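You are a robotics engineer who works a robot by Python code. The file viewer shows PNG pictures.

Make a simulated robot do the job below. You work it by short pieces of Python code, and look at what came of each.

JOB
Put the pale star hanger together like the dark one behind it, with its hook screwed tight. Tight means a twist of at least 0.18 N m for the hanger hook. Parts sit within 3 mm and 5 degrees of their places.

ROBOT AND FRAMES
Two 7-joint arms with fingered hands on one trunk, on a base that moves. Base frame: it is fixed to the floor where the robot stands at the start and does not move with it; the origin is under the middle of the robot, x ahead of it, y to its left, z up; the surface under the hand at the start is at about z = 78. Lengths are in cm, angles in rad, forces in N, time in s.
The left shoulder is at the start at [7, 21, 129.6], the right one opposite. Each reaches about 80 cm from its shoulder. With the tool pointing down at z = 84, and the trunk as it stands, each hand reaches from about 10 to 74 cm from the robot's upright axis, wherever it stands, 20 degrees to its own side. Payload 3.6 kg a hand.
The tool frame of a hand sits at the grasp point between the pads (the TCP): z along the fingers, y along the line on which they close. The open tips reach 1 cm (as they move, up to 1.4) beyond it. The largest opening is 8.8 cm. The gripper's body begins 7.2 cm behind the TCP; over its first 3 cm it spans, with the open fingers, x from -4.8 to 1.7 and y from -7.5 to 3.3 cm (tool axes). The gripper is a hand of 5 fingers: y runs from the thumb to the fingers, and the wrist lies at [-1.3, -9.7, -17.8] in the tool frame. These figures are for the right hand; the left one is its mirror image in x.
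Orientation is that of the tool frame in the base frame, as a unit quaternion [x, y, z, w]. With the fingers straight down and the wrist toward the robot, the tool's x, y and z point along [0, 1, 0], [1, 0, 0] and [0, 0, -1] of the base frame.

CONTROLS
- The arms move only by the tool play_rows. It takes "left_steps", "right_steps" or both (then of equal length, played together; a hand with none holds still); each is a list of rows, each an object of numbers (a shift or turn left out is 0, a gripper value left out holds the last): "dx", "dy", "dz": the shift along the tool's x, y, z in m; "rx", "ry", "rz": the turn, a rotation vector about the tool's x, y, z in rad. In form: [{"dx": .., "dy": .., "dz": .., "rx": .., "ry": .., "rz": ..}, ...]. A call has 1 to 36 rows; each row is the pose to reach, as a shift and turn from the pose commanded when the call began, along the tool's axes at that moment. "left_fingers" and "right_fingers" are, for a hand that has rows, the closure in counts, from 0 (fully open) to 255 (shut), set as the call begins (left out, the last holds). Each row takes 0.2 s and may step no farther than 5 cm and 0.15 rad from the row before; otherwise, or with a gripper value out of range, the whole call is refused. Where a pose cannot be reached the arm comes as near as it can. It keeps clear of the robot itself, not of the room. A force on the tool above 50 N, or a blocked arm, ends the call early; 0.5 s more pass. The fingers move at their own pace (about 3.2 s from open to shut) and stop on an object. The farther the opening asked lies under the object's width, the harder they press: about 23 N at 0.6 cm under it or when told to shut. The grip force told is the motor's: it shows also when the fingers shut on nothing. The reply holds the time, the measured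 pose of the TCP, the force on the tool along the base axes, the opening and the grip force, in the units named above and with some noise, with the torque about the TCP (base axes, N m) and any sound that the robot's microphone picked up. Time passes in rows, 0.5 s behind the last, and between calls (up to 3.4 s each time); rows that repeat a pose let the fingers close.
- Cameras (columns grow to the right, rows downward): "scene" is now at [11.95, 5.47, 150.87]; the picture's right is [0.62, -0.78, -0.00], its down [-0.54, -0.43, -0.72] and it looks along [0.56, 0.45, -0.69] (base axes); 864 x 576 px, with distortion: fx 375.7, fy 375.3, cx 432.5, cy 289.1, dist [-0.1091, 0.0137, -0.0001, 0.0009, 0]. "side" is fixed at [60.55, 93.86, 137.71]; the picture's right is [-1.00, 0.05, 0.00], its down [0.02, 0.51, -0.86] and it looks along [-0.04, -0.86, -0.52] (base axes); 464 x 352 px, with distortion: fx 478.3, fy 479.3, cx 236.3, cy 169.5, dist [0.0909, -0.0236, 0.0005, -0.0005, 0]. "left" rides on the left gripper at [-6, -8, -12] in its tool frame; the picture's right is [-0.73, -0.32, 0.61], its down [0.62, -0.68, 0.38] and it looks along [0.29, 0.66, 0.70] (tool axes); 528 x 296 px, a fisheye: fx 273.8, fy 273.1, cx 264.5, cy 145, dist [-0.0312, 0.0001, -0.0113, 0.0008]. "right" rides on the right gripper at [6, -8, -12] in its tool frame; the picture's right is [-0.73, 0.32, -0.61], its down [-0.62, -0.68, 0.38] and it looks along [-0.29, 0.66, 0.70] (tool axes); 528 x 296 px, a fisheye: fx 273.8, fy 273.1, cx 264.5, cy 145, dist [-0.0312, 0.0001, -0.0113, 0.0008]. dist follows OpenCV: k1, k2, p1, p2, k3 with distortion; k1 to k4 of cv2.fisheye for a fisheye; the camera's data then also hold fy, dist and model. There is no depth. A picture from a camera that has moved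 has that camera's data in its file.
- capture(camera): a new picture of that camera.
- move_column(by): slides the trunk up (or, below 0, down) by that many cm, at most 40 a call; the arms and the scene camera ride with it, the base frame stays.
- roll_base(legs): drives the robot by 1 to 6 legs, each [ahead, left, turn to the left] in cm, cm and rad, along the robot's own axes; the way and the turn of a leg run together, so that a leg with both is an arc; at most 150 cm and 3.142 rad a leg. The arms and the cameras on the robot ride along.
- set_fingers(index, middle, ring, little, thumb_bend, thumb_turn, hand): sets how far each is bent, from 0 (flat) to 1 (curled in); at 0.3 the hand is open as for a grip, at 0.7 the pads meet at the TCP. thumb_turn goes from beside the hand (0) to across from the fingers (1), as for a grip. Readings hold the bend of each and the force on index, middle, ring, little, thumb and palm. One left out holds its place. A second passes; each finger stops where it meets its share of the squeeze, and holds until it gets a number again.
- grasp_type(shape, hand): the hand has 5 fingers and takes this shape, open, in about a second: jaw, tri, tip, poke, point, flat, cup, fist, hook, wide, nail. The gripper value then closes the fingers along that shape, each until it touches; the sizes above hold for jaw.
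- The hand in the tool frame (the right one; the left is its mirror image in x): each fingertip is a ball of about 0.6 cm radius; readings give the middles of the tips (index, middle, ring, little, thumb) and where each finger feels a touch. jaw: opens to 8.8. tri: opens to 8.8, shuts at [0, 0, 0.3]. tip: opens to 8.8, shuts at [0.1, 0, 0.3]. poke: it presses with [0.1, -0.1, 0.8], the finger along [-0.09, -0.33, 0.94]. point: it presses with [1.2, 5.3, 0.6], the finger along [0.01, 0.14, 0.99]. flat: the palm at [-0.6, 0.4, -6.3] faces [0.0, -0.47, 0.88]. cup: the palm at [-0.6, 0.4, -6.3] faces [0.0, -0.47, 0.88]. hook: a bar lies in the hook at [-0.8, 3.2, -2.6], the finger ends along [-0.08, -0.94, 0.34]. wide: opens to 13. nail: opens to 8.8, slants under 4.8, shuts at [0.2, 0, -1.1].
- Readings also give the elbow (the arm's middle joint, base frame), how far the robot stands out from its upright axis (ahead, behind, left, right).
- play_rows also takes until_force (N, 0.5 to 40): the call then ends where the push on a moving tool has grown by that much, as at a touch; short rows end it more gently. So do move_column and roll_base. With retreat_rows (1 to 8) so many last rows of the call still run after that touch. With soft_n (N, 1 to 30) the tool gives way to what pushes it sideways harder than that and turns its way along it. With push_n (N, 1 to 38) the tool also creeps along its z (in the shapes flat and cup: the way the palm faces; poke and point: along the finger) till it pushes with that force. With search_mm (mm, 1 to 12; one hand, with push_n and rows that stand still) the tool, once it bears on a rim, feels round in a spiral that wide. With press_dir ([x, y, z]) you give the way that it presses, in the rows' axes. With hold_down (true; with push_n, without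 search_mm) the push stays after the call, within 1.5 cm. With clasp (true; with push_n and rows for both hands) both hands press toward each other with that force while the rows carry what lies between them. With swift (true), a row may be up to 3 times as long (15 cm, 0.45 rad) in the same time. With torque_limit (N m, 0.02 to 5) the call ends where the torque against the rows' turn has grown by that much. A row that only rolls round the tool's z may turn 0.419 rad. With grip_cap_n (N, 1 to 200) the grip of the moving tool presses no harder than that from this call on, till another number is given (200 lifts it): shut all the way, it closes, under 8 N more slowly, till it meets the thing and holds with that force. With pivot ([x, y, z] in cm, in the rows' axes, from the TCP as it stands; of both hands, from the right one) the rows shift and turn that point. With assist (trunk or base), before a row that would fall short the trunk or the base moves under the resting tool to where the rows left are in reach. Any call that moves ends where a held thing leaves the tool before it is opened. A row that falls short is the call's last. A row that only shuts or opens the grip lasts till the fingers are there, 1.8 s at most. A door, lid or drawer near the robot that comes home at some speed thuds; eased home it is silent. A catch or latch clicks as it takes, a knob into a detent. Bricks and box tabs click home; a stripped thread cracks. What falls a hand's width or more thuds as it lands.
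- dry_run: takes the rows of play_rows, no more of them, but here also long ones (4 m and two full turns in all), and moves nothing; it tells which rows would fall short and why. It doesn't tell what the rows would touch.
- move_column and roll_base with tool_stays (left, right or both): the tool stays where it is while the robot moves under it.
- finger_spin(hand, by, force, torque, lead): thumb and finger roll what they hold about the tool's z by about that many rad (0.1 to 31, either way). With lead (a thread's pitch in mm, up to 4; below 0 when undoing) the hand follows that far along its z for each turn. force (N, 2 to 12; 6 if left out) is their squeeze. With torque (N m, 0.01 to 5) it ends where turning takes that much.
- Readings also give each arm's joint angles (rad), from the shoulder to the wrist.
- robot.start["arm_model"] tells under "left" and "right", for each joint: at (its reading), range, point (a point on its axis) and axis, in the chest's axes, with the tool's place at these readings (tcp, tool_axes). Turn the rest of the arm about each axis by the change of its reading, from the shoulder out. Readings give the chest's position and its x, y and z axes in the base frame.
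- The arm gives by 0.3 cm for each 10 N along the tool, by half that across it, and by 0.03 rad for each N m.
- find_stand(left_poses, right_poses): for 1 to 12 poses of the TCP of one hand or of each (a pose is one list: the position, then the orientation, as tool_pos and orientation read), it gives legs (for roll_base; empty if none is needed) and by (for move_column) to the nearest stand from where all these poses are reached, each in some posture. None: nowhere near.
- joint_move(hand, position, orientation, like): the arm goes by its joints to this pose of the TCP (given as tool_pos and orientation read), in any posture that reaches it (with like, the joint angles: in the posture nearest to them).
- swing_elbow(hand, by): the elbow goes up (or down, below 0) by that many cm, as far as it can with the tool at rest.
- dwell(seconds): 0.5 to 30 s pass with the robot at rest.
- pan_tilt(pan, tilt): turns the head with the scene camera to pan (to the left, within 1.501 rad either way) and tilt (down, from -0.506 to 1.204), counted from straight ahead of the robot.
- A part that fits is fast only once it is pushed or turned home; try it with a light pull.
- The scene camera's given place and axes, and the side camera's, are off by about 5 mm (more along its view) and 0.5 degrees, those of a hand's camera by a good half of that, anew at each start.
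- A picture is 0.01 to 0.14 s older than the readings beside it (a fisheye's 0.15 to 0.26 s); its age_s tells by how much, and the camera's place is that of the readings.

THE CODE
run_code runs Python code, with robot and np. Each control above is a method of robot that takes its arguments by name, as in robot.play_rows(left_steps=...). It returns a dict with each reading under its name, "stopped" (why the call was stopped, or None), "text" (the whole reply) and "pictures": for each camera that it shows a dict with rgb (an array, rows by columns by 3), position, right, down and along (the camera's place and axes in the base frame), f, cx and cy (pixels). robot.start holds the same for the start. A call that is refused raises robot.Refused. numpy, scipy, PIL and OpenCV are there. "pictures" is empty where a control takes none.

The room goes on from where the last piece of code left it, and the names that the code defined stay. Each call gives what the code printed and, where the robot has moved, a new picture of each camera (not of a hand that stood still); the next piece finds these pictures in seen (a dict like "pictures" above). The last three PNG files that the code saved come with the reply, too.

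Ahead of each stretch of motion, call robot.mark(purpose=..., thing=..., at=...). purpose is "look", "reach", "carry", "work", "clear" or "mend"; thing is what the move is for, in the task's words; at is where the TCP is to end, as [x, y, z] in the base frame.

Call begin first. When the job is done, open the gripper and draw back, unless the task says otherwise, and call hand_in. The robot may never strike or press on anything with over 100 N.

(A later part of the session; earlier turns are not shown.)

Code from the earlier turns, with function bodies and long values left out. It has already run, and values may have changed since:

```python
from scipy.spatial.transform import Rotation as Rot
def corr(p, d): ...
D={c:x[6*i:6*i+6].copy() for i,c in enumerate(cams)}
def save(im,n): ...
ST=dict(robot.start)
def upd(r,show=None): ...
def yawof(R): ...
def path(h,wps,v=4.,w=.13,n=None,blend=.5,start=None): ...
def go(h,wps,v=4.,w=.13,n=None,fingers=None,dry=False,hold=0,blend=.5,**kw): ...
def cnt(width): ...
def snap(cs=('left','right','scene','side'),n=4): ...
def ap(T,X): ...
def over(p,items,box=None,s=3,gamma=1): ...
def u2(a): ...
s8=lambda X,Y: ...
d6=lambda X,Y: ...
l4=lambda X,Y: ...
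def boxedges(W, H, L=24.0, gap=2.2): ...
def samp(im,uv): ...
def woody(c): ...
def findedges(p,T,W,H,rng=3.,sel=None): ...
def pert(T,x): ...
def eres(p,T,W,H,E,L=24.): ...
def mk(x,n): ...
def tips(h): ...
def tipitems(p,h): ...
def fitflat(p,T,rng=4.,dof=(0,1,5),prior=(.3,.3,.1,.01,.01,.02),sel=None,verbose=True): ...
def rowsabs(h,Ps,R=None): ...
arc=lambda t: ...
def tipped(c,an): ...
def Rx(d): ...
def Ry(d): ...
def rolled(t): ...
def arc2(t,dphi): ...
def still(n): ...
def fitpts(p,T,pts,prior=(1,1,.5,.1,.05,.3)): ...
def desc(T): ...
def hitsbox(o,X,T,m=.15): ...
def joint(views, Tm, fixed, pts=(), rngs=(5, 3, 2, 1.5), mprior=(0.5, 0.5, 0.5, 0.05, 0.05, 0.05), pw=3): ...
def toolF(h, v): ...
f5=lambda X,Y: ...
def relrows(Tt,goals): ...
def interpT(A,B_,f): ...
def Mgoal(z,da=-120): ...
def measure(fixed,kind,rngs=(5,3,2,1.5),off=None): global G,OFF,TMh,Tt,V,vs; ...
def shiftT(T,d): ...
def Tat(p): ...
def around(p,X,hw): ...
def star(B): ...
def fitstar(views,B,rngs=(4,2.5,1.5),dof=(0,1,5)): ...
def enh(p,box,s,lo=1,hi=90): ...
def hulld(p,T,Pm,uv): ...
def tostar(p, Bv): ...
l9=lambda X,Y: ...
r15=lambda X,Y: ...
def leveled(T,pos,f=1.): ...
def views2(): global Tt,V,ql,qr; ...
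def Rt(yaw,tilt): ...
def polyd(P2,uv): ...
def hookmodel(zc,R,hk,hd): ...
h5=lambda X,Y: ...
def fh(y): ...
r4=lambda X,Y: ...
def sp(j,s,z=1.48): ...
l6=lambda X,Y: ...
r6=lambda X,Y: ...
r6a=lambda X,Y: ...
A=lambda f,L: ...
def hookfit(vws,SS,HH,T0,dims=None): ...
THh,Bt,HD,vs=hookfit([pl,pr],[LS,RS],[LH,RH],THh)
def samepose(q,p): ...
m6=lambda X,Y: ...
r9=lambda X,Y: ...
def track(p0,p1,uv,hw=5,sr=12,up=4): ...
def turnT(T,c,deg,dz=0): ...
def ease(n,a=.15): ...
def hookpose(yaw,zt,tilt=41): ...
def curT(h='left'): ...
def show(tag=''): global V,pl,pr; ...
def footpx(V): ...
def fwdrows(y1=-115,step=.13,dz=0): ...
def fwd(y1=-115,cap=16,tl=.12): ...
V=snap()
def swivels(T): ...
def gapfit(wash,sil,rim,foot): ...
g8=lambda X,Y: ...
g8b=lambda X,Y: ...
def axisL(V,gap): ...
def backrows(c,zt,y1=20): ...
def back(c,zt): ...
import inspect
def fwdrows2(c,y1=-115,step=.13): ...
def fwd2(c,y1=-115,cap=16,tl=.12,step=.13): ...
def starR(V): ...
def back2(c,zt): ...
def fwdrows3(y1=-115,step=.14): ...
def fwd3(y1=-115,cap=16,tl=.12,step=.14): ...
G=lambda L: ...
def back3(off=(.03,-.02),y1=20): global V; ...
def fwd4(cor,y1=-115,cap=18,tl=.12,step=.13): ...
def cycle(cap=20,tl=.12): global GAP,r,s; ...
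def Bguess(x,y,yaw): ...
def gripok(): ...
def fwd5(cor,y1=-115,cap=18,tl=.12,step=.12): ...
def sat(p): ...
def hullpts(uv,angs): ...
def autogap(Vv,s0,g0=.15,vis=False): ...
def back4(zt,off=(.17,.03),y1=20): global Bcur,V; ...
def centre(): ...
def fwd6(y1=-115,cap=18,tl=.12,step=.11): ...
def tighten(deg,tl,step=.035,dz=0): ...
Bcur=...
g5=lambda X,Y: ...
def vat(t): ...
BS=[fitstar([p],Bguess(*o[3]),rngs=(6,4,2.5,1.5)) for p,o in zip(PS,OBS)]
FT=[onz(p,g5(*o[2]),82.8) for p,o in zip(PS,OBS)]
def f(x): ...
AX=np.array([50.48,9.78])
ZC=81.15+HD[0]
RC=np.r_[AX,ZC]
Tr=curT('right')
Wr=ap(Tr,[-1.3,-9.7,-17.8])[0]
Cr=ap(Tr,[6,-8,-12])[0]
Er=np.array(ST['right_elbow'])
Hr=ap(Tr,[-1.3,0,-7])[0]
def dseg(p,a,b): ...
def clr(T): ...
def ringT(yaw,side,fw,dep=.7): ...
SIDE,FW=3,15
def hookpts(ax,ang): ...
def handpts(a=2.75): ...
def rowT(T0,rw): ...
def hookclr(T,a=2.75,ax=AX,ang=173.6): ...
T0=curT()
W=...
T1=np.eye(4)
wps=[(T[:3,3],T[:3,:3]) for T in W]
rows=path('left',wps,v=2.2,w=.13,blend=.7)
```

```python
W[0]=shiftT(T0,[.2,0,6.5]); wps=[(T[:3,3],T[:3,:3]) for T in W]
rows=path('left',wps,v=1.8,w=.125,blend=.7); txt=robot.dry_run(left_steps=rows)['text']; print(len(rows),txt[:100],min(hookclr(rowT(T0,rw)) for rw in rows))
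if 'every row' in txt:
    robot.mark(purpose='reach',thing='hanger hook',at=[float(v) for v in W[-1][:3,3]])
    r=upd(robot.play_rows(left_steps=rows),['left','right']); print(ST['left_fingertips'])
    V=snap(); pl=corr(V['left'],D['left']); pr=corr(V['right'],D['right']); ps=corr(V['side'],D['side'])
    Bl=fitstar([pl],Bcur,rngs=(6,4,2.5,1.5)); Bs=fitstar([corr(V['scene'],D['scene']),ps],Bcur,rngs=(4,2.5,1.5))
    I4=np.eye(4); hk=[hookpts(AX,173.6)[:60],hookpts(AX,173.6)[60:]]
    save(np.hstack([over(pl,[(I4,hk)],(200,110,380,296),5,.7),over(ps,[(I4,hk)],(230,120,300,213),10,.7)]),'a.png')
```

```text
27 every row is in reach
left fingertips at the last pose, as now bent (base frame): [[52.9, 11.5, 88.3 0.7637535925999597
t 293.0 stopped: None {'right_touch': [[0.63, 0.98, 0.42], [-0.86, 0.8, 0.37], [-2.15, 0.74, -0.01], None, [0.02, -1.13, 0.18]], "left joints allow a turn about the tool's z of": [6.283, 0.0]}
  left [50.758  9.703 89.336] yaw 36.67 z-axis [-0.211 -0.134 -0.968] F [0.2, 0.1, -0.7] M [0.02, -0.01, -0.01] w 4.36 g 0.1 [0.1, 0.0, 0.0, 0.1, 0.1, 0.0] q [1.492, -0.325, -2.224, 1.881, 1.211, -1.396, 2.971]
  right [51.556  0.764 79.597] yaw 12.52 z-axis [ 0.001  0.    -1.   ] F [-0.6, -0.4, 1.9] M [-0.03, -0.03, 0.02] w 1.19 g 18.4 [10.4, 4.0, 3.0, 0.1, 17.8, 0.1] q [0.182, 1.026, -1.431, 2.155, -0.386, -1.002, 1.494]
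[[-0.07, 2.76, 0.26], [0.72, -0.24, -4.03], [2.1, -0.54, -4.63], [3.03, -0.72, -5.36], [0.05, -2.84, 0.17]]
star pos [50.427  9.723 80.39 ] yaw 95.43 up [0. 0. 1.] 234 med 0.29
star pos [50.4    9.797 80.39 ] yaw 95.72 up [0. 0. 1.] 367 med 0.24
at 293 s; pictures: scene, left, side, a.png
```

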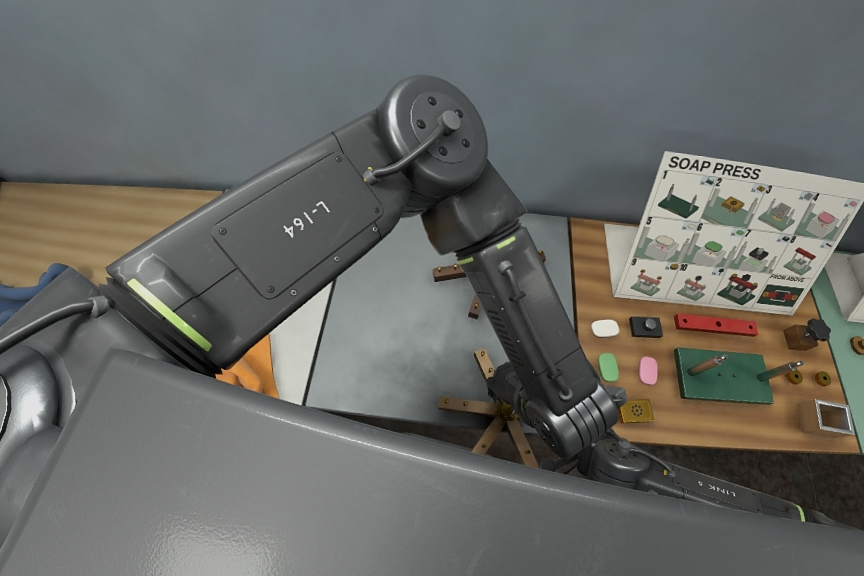

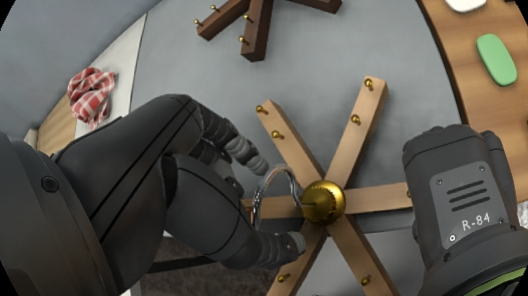

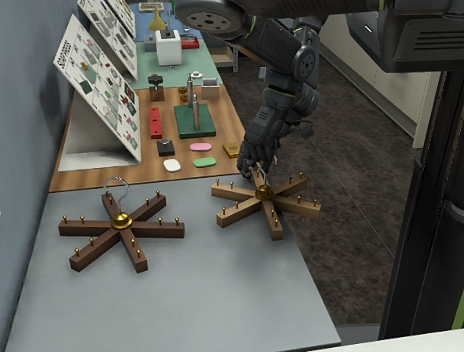

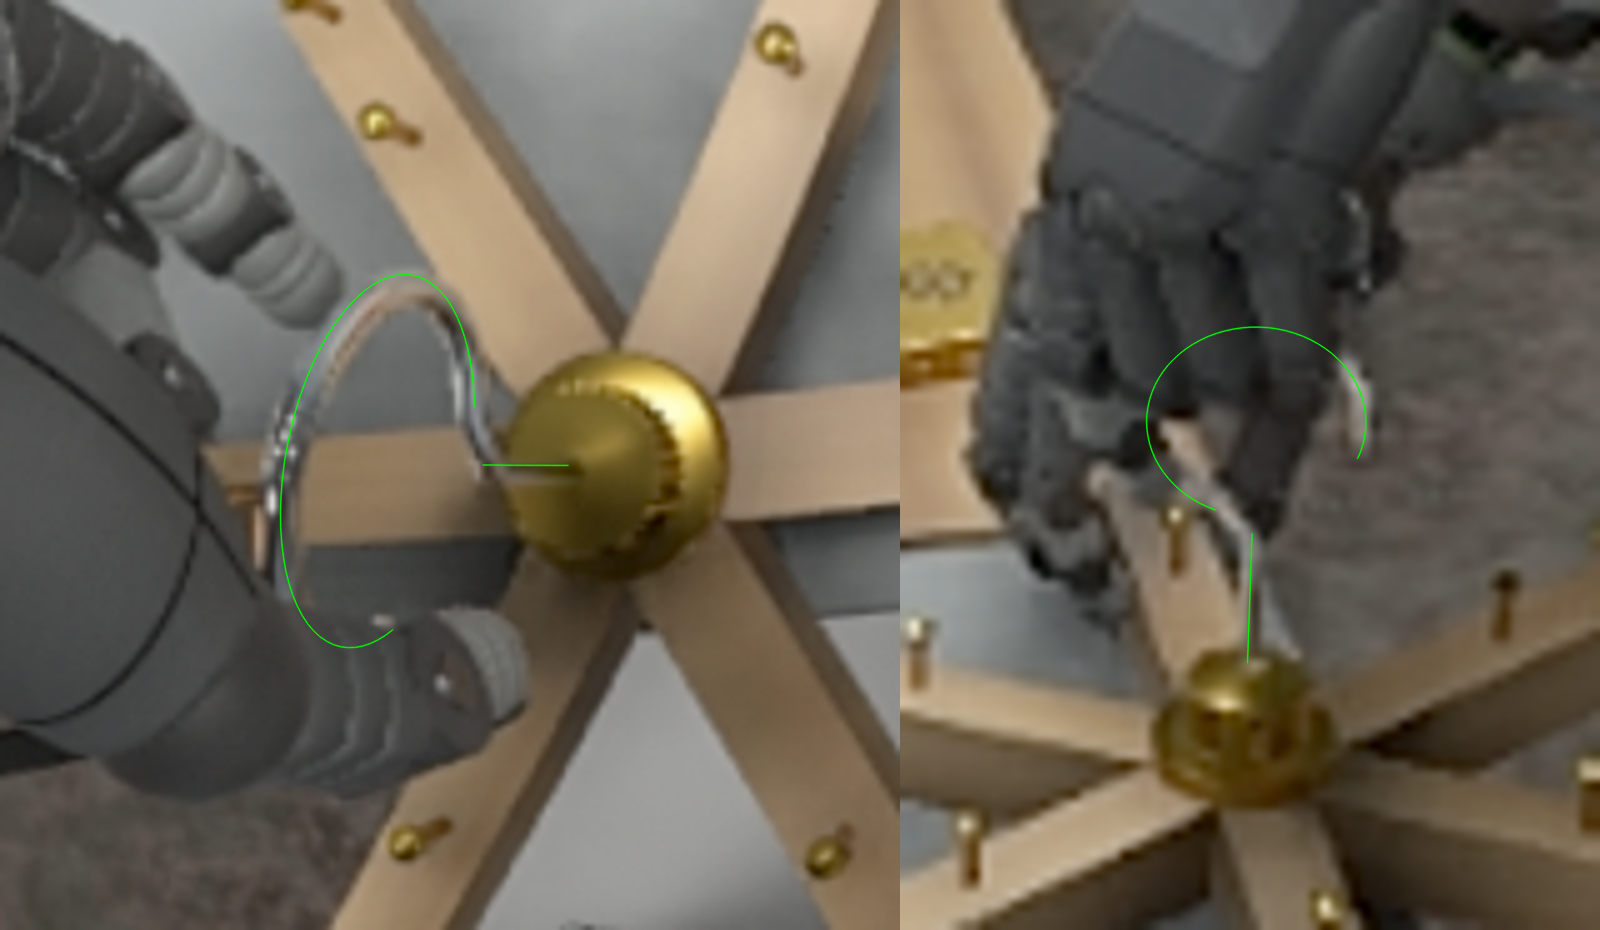

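```python
AX=np.array([50.38,9.73]); RC=np.r_[AX,ZC]
T0=curT(); Tg=ringT(34,SIDE,FW,.9); print(Tg[:3,3])
def twoclr(T,a,ang=173.6):
    P,R=handpts(a); d=np.linalg.norm(ap(T,P)[:,None]-hookpts(AX,ang)[None],axis=2).min(1)-R-.22; return np.round([d[:24].min(),d[24:48].min(),d[48:].min()],2)
for y in (34,28,24,20): print(y,twoclr(ringT(y,SIDE,FW,.9),1.65))
rows=relrows(T0,[interpT(T0,Tg,f) for f in (.5,1,1,1)])
robot.mark(purpose='work',thing='hanger hook',at=[float(v) for v in Tg[:3,3]])
r=upd(robot.play_rows(left_steps=rows,left_fingers=cnt(2.15)),['left']); print(ST['left_fingertips'])
def show2(tag='',ang=173.6):
    global V,pl,pr,ps
    V=snap(); pl=corr(V['left'],D['left']); pr=corr(V['right'],D['right']); ps=corr(V['side'],D['side'])
    hk=[hookpts(AX,ang)[:60],hookpts(AX,ang)[60:]]
    save(np.hstack([over(pl,[(I4,hk)],(210,130,360,280),6,.6),over(ps,[],(230,120,300,210),10,.6)]),'a%s.png'%tag)
show2(); print(twoclr(curT(),1.68))
```

```text
[50.637  9.803 89.134]
34 [0.35 0.2  1.13]
28 [0.13 0.06 1.04]
24 [-0.01 -0.03  0.99]
20 [-0.15 -0.13  0.93]
t 294.4 stopped: None {'left_mean force': [0.02, 0.09, -0.12], 'right_mean force': [-0.33, -0.08, 1.03], 'right_touch': [[0.57, 1.0, 0.39], [-0.88, 0.74, 0.36], [-2.31, 0.67, 0.12], None, [0.02, -1.13, 0.21]], "left joints allow a turn about the tool's z of": [6.283, -0.175]}
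  left [50.626  9.984 88.95 ] yaw 34.86 z-axis [-0.216 -0.126 -0.968] F [-0.3, 0.0, 0.5] M [0.01, -0.01, -0.03] w 2.15 g 0.0 [0.0, 0.0, 0.0, 0.1, 0.0, 0.0] q [1.47, -0.311, -2.225, 1.887, 1.176, -1.41, 2.943]
[[-0.07, 1.2, 0.31], [0.89, -0.29, -4.0], [2.1, -0.54, -4.63], [3.13, -0.75, -5.21], [-0.05, -1.56, 0.19]]
[0.56 0.06 1.18]
at 294 s; pictures: scene, left, side, a.png
```

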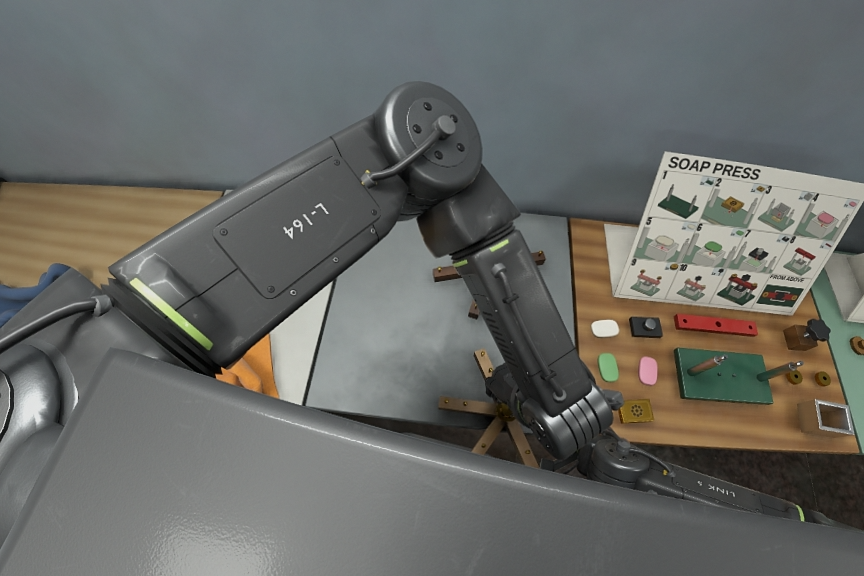

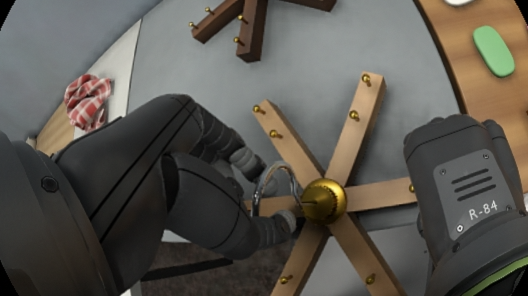

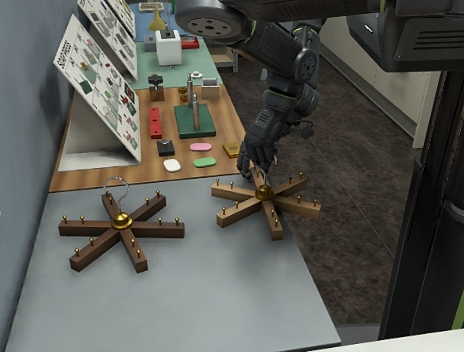

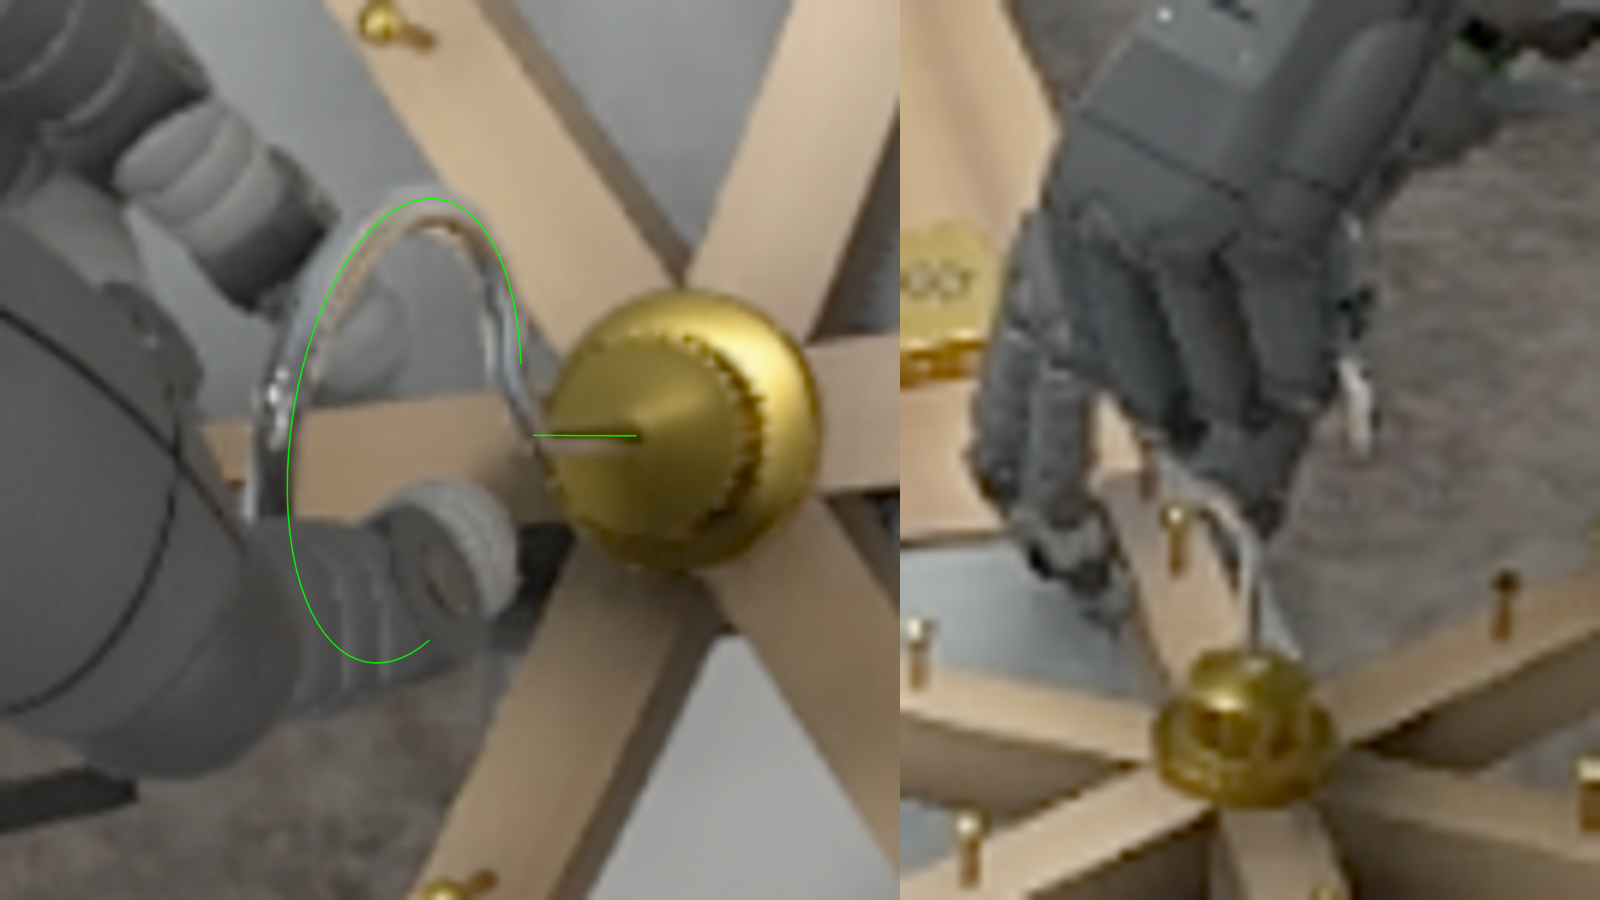

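```python
Bl=fitstar([pl],Bcur,rngs=(6,4,2.5,1.5))
def twist(deg,tl,c,sh=(0,0,0),step=.035,fingers=None):
    T0=curT(); n=int(np.ceil(np.radians(abs(deg))/step))
    rows=relrows(T0,[shiftT(turnT(T0,np.r_[c,90],-deg*(k+1)/n),np.array(sh)*(k+1)/n) for k in range(n)]); txt=robot.dry_run(left_steps=rows)['text']
    if 'every row' not in txt: print(txt); return None
    robot.mark(purpose='work',thing='hanger hook',at=[float(v) for v in T0[:3,3]])
    kw={} if fingers is None else dict(left_fingers=fingers)
    r=upd(robot.play_rows(left_steps=rows,torque_limit=tl,**kw),['left','right']); print(ST['left_fingertips'][0],ST['left_fingertips'][4]); return r
AX=np.array([50.38,9.87])
r=twist(26,.32,AX,fingers=cnt(2.5)); show2('',170); Bl=fitstar([pl],Bcur,rngs=(6,4,2.5,1.5))
```

```text
star pos [50.436  9.827 80.39 ] yaw 95.50 up [0. 0. 1.] 212 med 0.18
t 297.7 stopped: None {'left_touch': [[-0.3, 2.05, 0.23], None, None, None, [0.48, -2.01, -0.24]], 'right_touch': [[0.61, 0.97, 0.41], [-0.86, 0.79, 0.34], [-2.38, 0.59, -0.02], None, [0.05, -1.08, 0.21]], "left joints allow a turn about the tool's z of": [4.014, -0.524]}
  left [50.804  9.744 89.116] yaw 9.05 z-axis [-0.25  -0.019 -0.968] F [0.4, 1.1, -1.3] M [0.03, 0.0, 0.09] w 2.49 g 0.0 [2.3, 0.0, 0.0, 0.1, 1.7, 0.0] q [1.438, -0.237, -2.213, 1.963, 0.955, -1.408, 2.562]
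  right [51.55   0.747 79.581] yaw 12.52 z-axis [ 0.     0.001 -1.   ] F [-0.5, -1.0, 1.4] M [0.0, 0.01, 0.04] w 1.23 g 18.4 [10.3, 3.7, 3.0, 0.0, 17.9, 0.0] q [0.182, 1.028, -1.431, 2.157, -0.386, -1.002, 1.492]
[0.08, 1.93, 0.33] [-0.11, -1.92, 0.38]
star pos [50.479  9.895 80.39 ] yaw 96.00 up [0. 0. 1.] 126 med 0.29
at 298 s; pictures: scene, left, side, a.png
```

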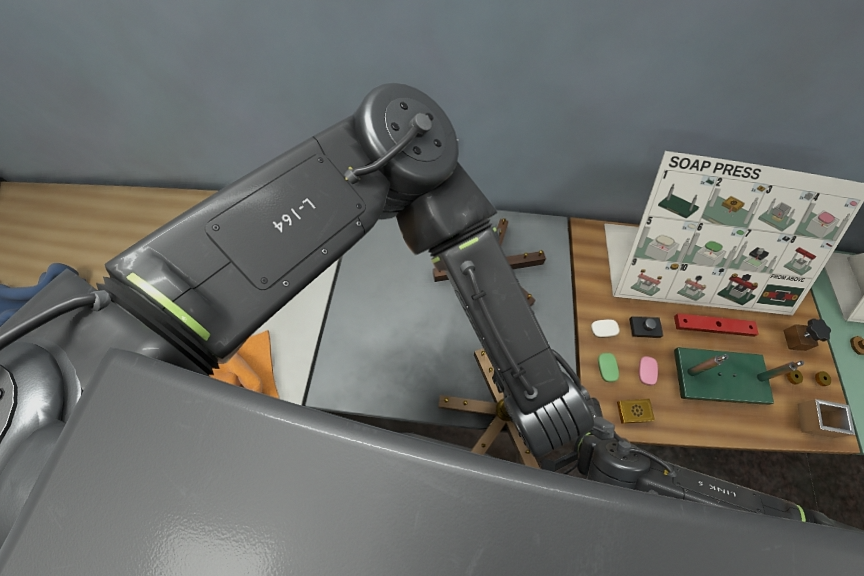

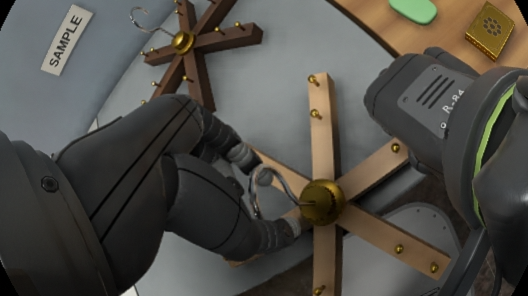

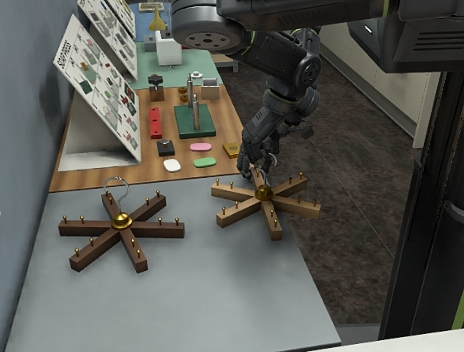

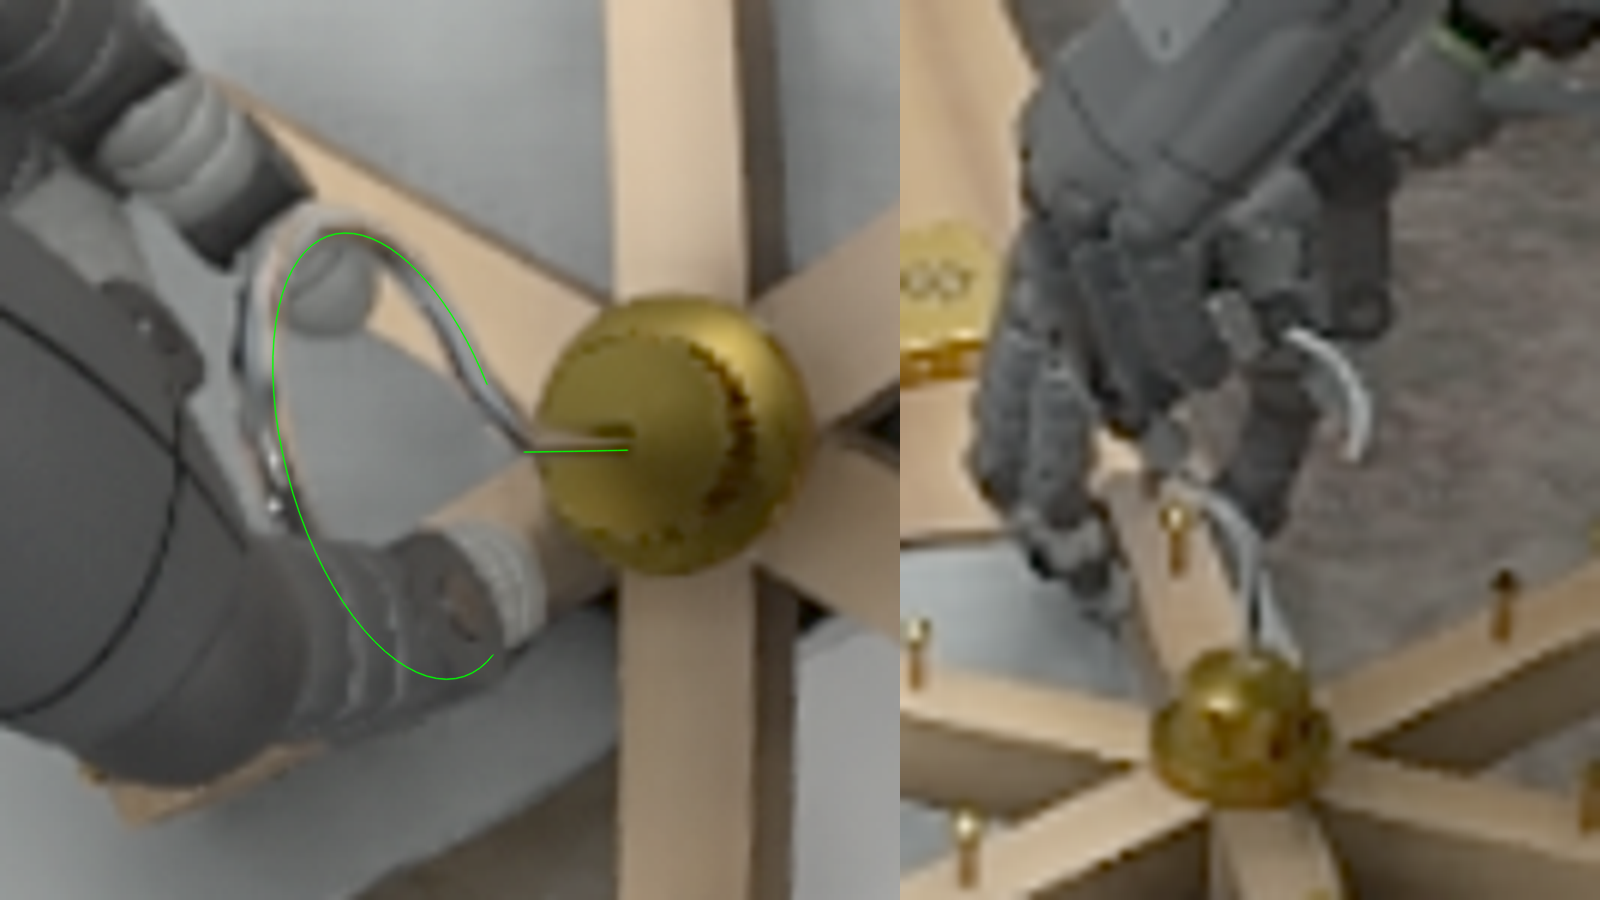

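```python
AX=np.array([50.45,9.87])
def twist(deg,tl,c,sh=(0,0,0),step=.035,fingers=None):
    T0=curT(); n=int(np.ceil(np.radians(abs(deg))/step))
    rows=relrows(T0,[turnT(shiftT(T0,np.array(sh)*min(1,(k+1)/2)),np.r_[c,90],-deg*(k+1)/n) for k in range(n)]); txt=robot.dry_run(left_steps=rows)['text']
    if 'every row' not in txt: print(txt); return None
    robot.mark(purpose='work',thing='hanger hook',at=[float(v) for v in T0[:3,3]])
    kw={} if fingers is None else dict(left_fingers=fingers)
    r=upd(robot.play_rows(left_steps=rows,torque_limit=tl,**kw),['left','right']); print(ST['left_fingertips'][0],ST['left_fingertips'][4]); return r
Vr0=V
r=twist(16,.27,AX,(-.15,0,0),fingers=cnt(2.1)); show2('',170); Bl=fitstar([pl],Bcur,rngs=(6,4,2.5,1.5))
```

```text
t 299.9 stopped: None {'left_touch': [[-0.42, 2.09, -0.89], None, None, None, [0.26, -1.49, 0.01]], 'right_touch': [[0.37, 1.06, 0.29], [-0.87, 0.78, 0.36], [-2.23, 0.59, -0.02], None, [-0.03, -1.1, 0.13]], "left joints allow a turn about the tool's z of": [3.491, -0.524]}
  left [50.64   9.793 89.214] yaw -6.76 z-axis [-0.242  0.052 -0.969] F [1.6, 3.7, 1.3] M [-0.05, -0.06, 0.15] w 1.87 g 0.3 [6.4, 0.0, 0.0, 0.1, 2.2, 0.0] q [1.379, -0.155, -2.183, 2.005, 0.805, -1.41, 2.281]
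  right [51.54   0.704 79.568] yaw 12.48 z-axis [-0.001  0.    -1.   ] F [-0.3, -3.4, 0.6] M [-0.01, 0.02, 0.02] w 1.23 g 18.1 [9.7, 3.9, 2.8, 0.1, 17.8, 0.0] q [0.18, 1.028, -1.431, 2.154, -0.386, -0.998, 1.496]
[-0.04, 1.49, 0.31] [-0.17, -1.55, 0.22]
star pos [50.999  9.907 80.39 ] yaw 92.98 up [0. 0. 1.] 143 med 0.29
at 300 s; pictures: scene, left, side, a.png
```

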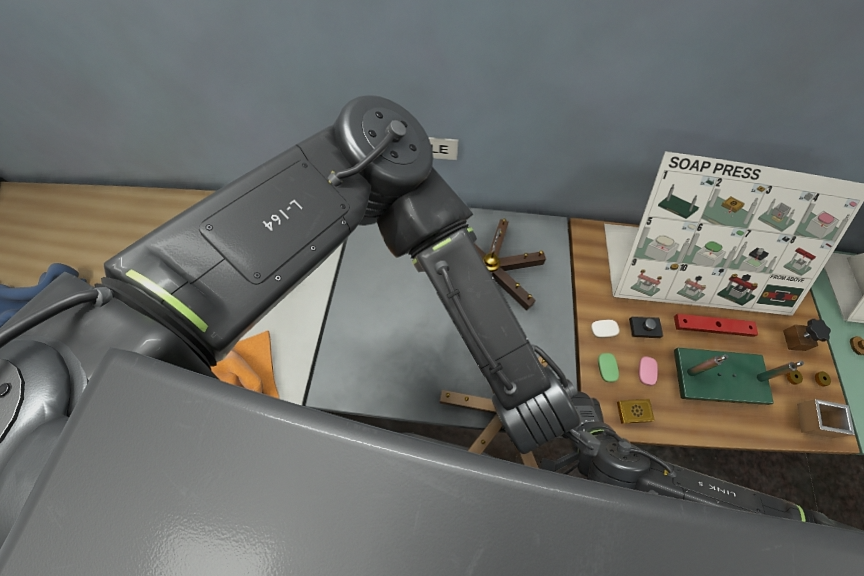

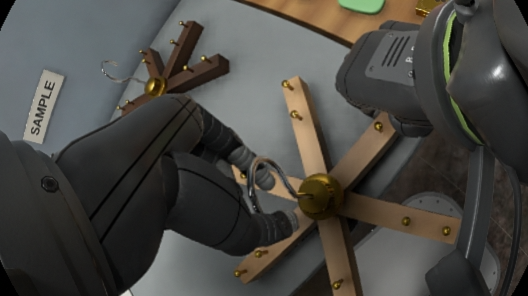

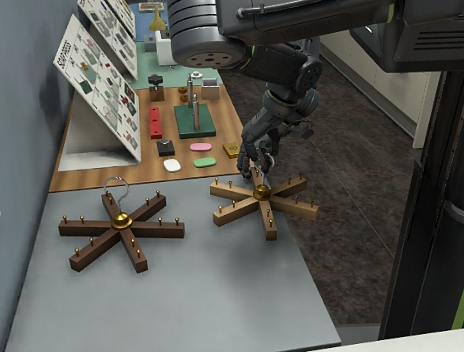

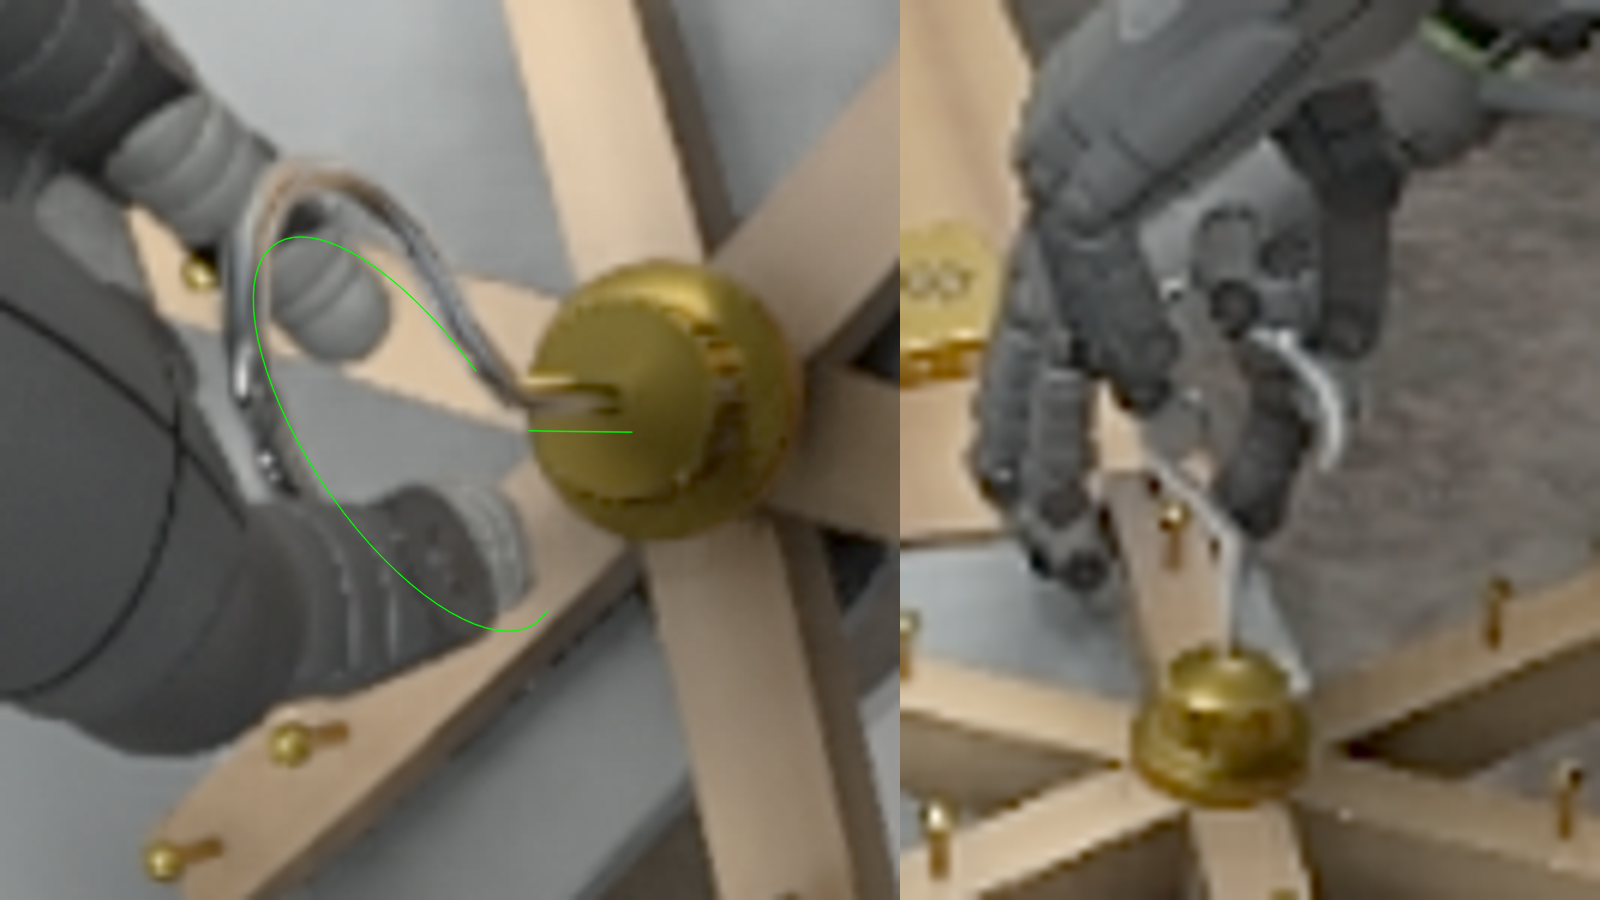

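```python
def twist2(deg,tl,c,sht=(0,0,0),lean=0,step=.035,fingers=None,dry=False):
    T0=curT(); n=int(np.ceil(np.radians(abs(deg))/step)); Q=np.eye(4); Q[:3,:3]=Rx(lean); pv=np.array([0,2,-.9]); Q[:3,3]=pv-Rx(lean)@pv+sht; T1=T0@Q
    G_=[turnT(interpT(T0,T1,min(1,(k+1)/3)),np.r_[c,90],-deg*(k+1)/n) for k in range(n)]
    rows=relrows(T0,G_); txt=robot.dry_run(left_steps=rows)['text']
    if dry or 'every row' not in txt: print(txt,[float(clr(g).min()) for g in G_],ap(T0,[0,-1.5,.2]),ap(T1,[0,-1.5,.2])); return None
    robot.mark(purpose='work',thing='hanger hook',at=[float(v) for v in G_[-1][:3,3]])
    kw={} if fingers is None else dict(left_fingers=fingers)
    r=upd(robot.play_rows(left_steps=rows,torque_limit=tl,**kw),['left','right']); print(ST['left_fingertips'][0],ST['left_fingertips'][4]); return r
AX=np.array([50.97,9.9])
twist2(55,.2,AX,(.15,.25,.05),5,dry=True)
twist2(55,.2,AX,(.15,.25,.05),-5,dry=True)
```

```text
every row is in reach
left fingertips at the last pose, as now bent (base frame): [[51.4, 8.9, 88.4], [51.8, 9.4, 93.1], [53.0, 10.1, 93.9], [54.0, 10.5, 94.4], [49.9, 11.3, 89.4]] [9.3, 9.6, 9.9, 9.9, 10.0, 10.1, 10.2, 10.3, 10.4, 10.6, 10.7, 10.9, 11.0, 11.2, 11.4, 11.6, 11.7, 11.9, 12.1, 12.1, 12.2, 12.2, 12.2, 12.1, 12.1, 12.0, 12.0, 11.9] [[49.148  9.975 89.39 ]] [[49.391 10.091 89.603]]
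every row is in reach
left fingertips at the last pose, as now bent (base frame): [[51.5, 8.7, 88.2], [51.5, 10.0, 92.9], [52.7, 10.8, 93.6], [53.6, 11.3, 94.2], [50.0, 11.3, 88.8]] [8.9, 9.0, 9.1, 9.3, 9.5, 9.7, 9.9, 10.1, 10.4, 10.6, 10.6, 10.7, 10.8, 10.9, 10.9, 11.0, 11.2, 11.3, 11.4, 11.5, 11.7, 11.8, 11.9, 11.9, 11.9, 11.8, 11.8, 11.8] [[49.148  9.975 89.39 ]] [[49.428 10.101 88.965]]
at 300 s; pictures: scene, side
```

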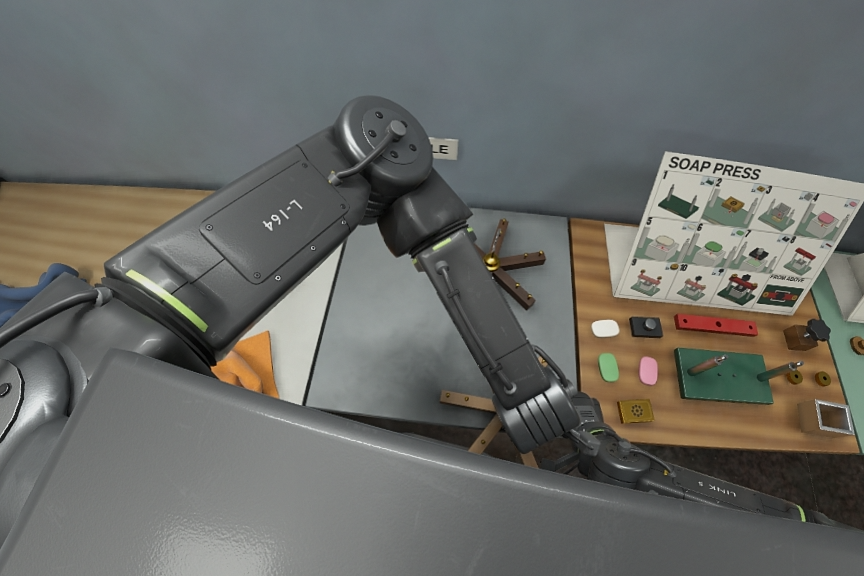

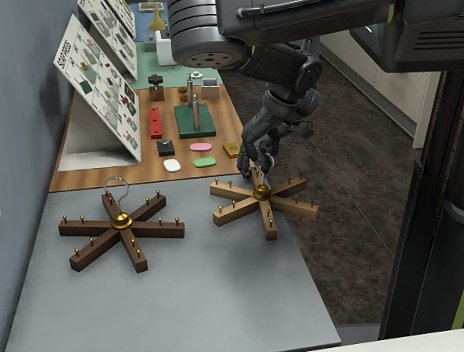

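```python
Vr1=V
r=twist2(22,.18,AX,(.15,.22,.05),-4,fingers=cnt(1.72)); show2('',140); Bl=fitstar([pl],Bl,rngs=(6,4,2.5,1.5))
```

```text
t 303.2 stopped: None {'left_touch': [[-0.47, 2.01, -0.96], None, None, None, [0.06, -1.64, -0.94]], 'right_touch': [[0.56, 0.98, 0.35], [-0.76, 0.86, 0.26], [-2.15, 0.5, -0.03], None, [-0.07, -1.07, 0.18]], "left joints allow a turn about the tool's z of": [1.396, -0.524]}
  left [50.827  9.959 88.849] yaw -28.61 z-axis [-0.143  0.103 -0.984] F [2.9, 3.8, 3.7] M [-0.03, -0.02, 0.34] w 1.63 g 3.5 [11.4, 0.0, 0.0, 0.0, 6.7, 0.1] q [1.276, -0.021, -2.15, 2.07, 0.545, -1.388, 1.876]
  right [51.559  0.714 79.444] yaw 12.38 z-axis [-0. -0. -1.] F [-1.4, -4.3, 1.2] M [-0.07, -0.03, -0.13] w 1.26 g 17.9 [10.9, 3.6, 2.2, 0.0, 18.3, 0.0] q [0.18, 1.028, -1.431, 2.155, -0.387, -1.002, 1.497]
[-0.03, 1.26, 0.11] [-0.57, -1.11, 0.22]
star pos [50.949  9.788 80.39 ] yaw 93.12 up [0. 0. 1.] 142 med 0.34
at 303 s; pictures: scene, left, side, a.png
```

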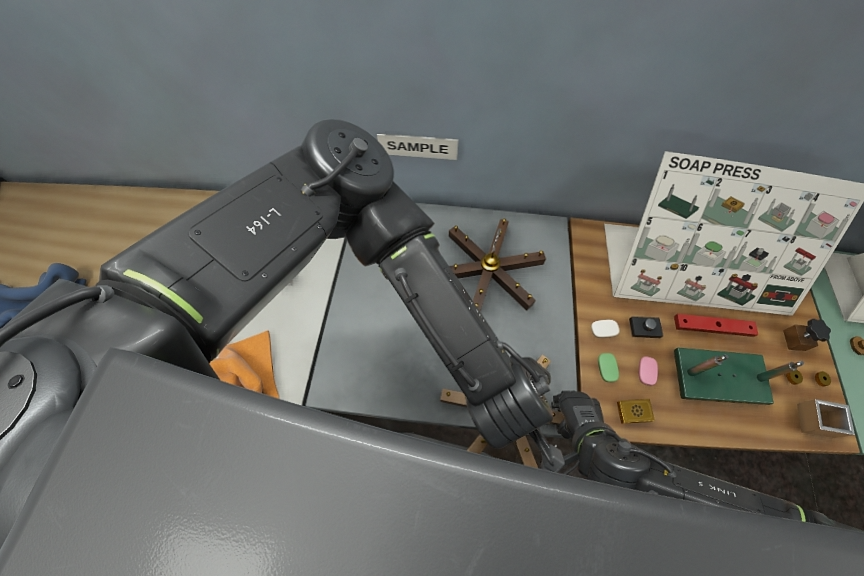

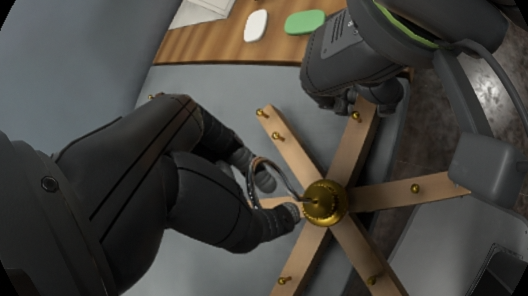

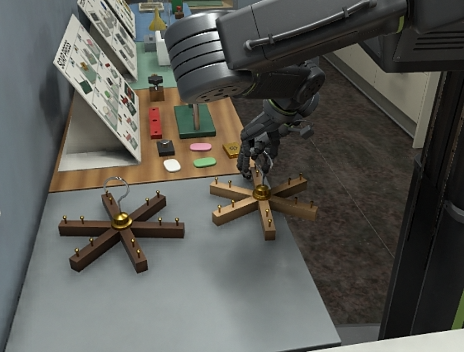

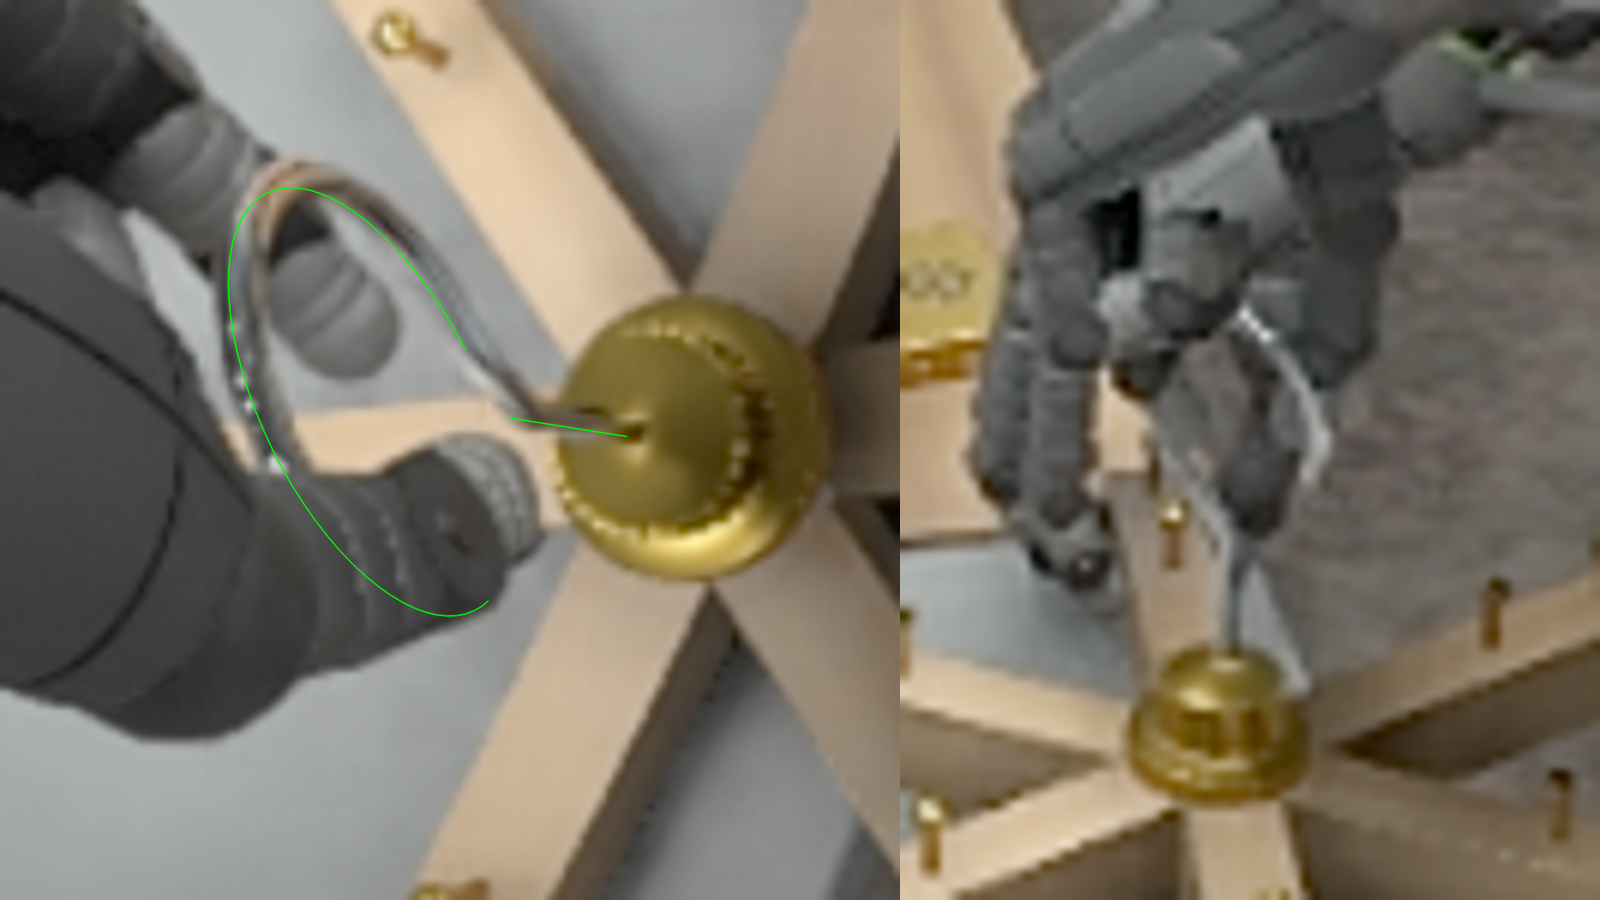

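```python
print([l for l in r['text'].split('\n') if not l.startswith(('left','right'))])
Vr2=V
T0=curT(); G_=[turnT(T0,np.r_[50.85,9.92,90],30*f,.1*f) for f in ease(7,.2)]; rows=relrows(T0,G_); txt=robot.dry_run(left_steps=rows)['text']; cl=[float(clr(g).min()) for g in G_]; print(txt[:100],cl)
if 'every row' in txt and min(cl)>8:
    robot.mark(purpose='clear',thing='hanger hook',at=[float(v) for v in G_[-1][:3,3]])
    r=upd(robot.play_rows(left_steps=rows),['left','right']); print(ST['left_fingertips'])
    V=snap(('left',)); Bl=fitstar([corr(V['left'],D['left'])],Bl,rngs=(8,6,4,2.5,1.5)); AX=Bl[:2,3].copy(); show2('',144)
```

```text
['time: 303.2', 'trunk travel left (down, up): [-82.9, 11.1]', 'robot x, y, heading: [25.36, 18.28, 0.001]', 'stands out: [43.4, 26.7, 27.3, 52.4]', 'chest position: [25.47, 18.33, 129.41]', 'chest axes: [[1.0, 0.0043, -0.0015], [-0.0042, 1.0, 0.0011], [0.0016, -0.0011, 1.0]]', 'head pan, tilt: [0.25, 1.098]']
every row is in reach
left fingertips at the last pose, as now bent (base frame): [[51.9, 10.0, 88.5 [10.6, 10.0, 9.4, 8.9, 8.5, 8.3, 8.2]
t 305.1 stopped: stopped in row 7 (left hand): the held thing left the tool; the commanded pose is now the measured one {'right_touch': [[0.51, 0.92, 0.29], [-0.74, 0.79, 0.39], [-2.19, 0.67, 0.0], None, [-0.14, -1.15, 0.2]], "left joints allow a turn about the tool's z of": [3.84, -0.349], 'stopped in row 7 (left hand)': 'the held thing left the tool; the commanded pose is now the measured one'}
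  left [50.777  9.724 88.904] yaw -1.57 z-axis [-0.175  0.022 -0.984] F [-0.7, 0.7, 0.1] M [0.01, -0.01, 0.0] w 1.68 g 0.0 [0.0, 0.0, 0.0, 0.1, 0.1, 0.1] q [1.447, -0.26, -2.262, 2.0, 0.829, -1.414, 2.489]
  right [51.74   0.673 79.532] yaw 12.37 z-axis [ 0.001 -0.    -1.   ] F [0.9, 0.1, -0.1] M [0.0, 0.01, 0.03] w 1.27 g 17.7 [10.7, 4.0, 2.8, 0.1, 17.3, 0.0] q [0.18, 1.025, -1.431, 2.15, -0.387, -1.0, 1.496]
[[0.03, 1.58, 0.31], [0.69, -0.32, -3.86], [2.11, -0.57, -4.74], [2.97, -0.68, -5.21], [-0.02, -1.55, 0.31]]
star pos [51.005  9.853 80.39 ] yaw 93.25 up [0. 0. 1.] 146 med 0.29
at 305 s; pictures: scene, left, side, a.png
```

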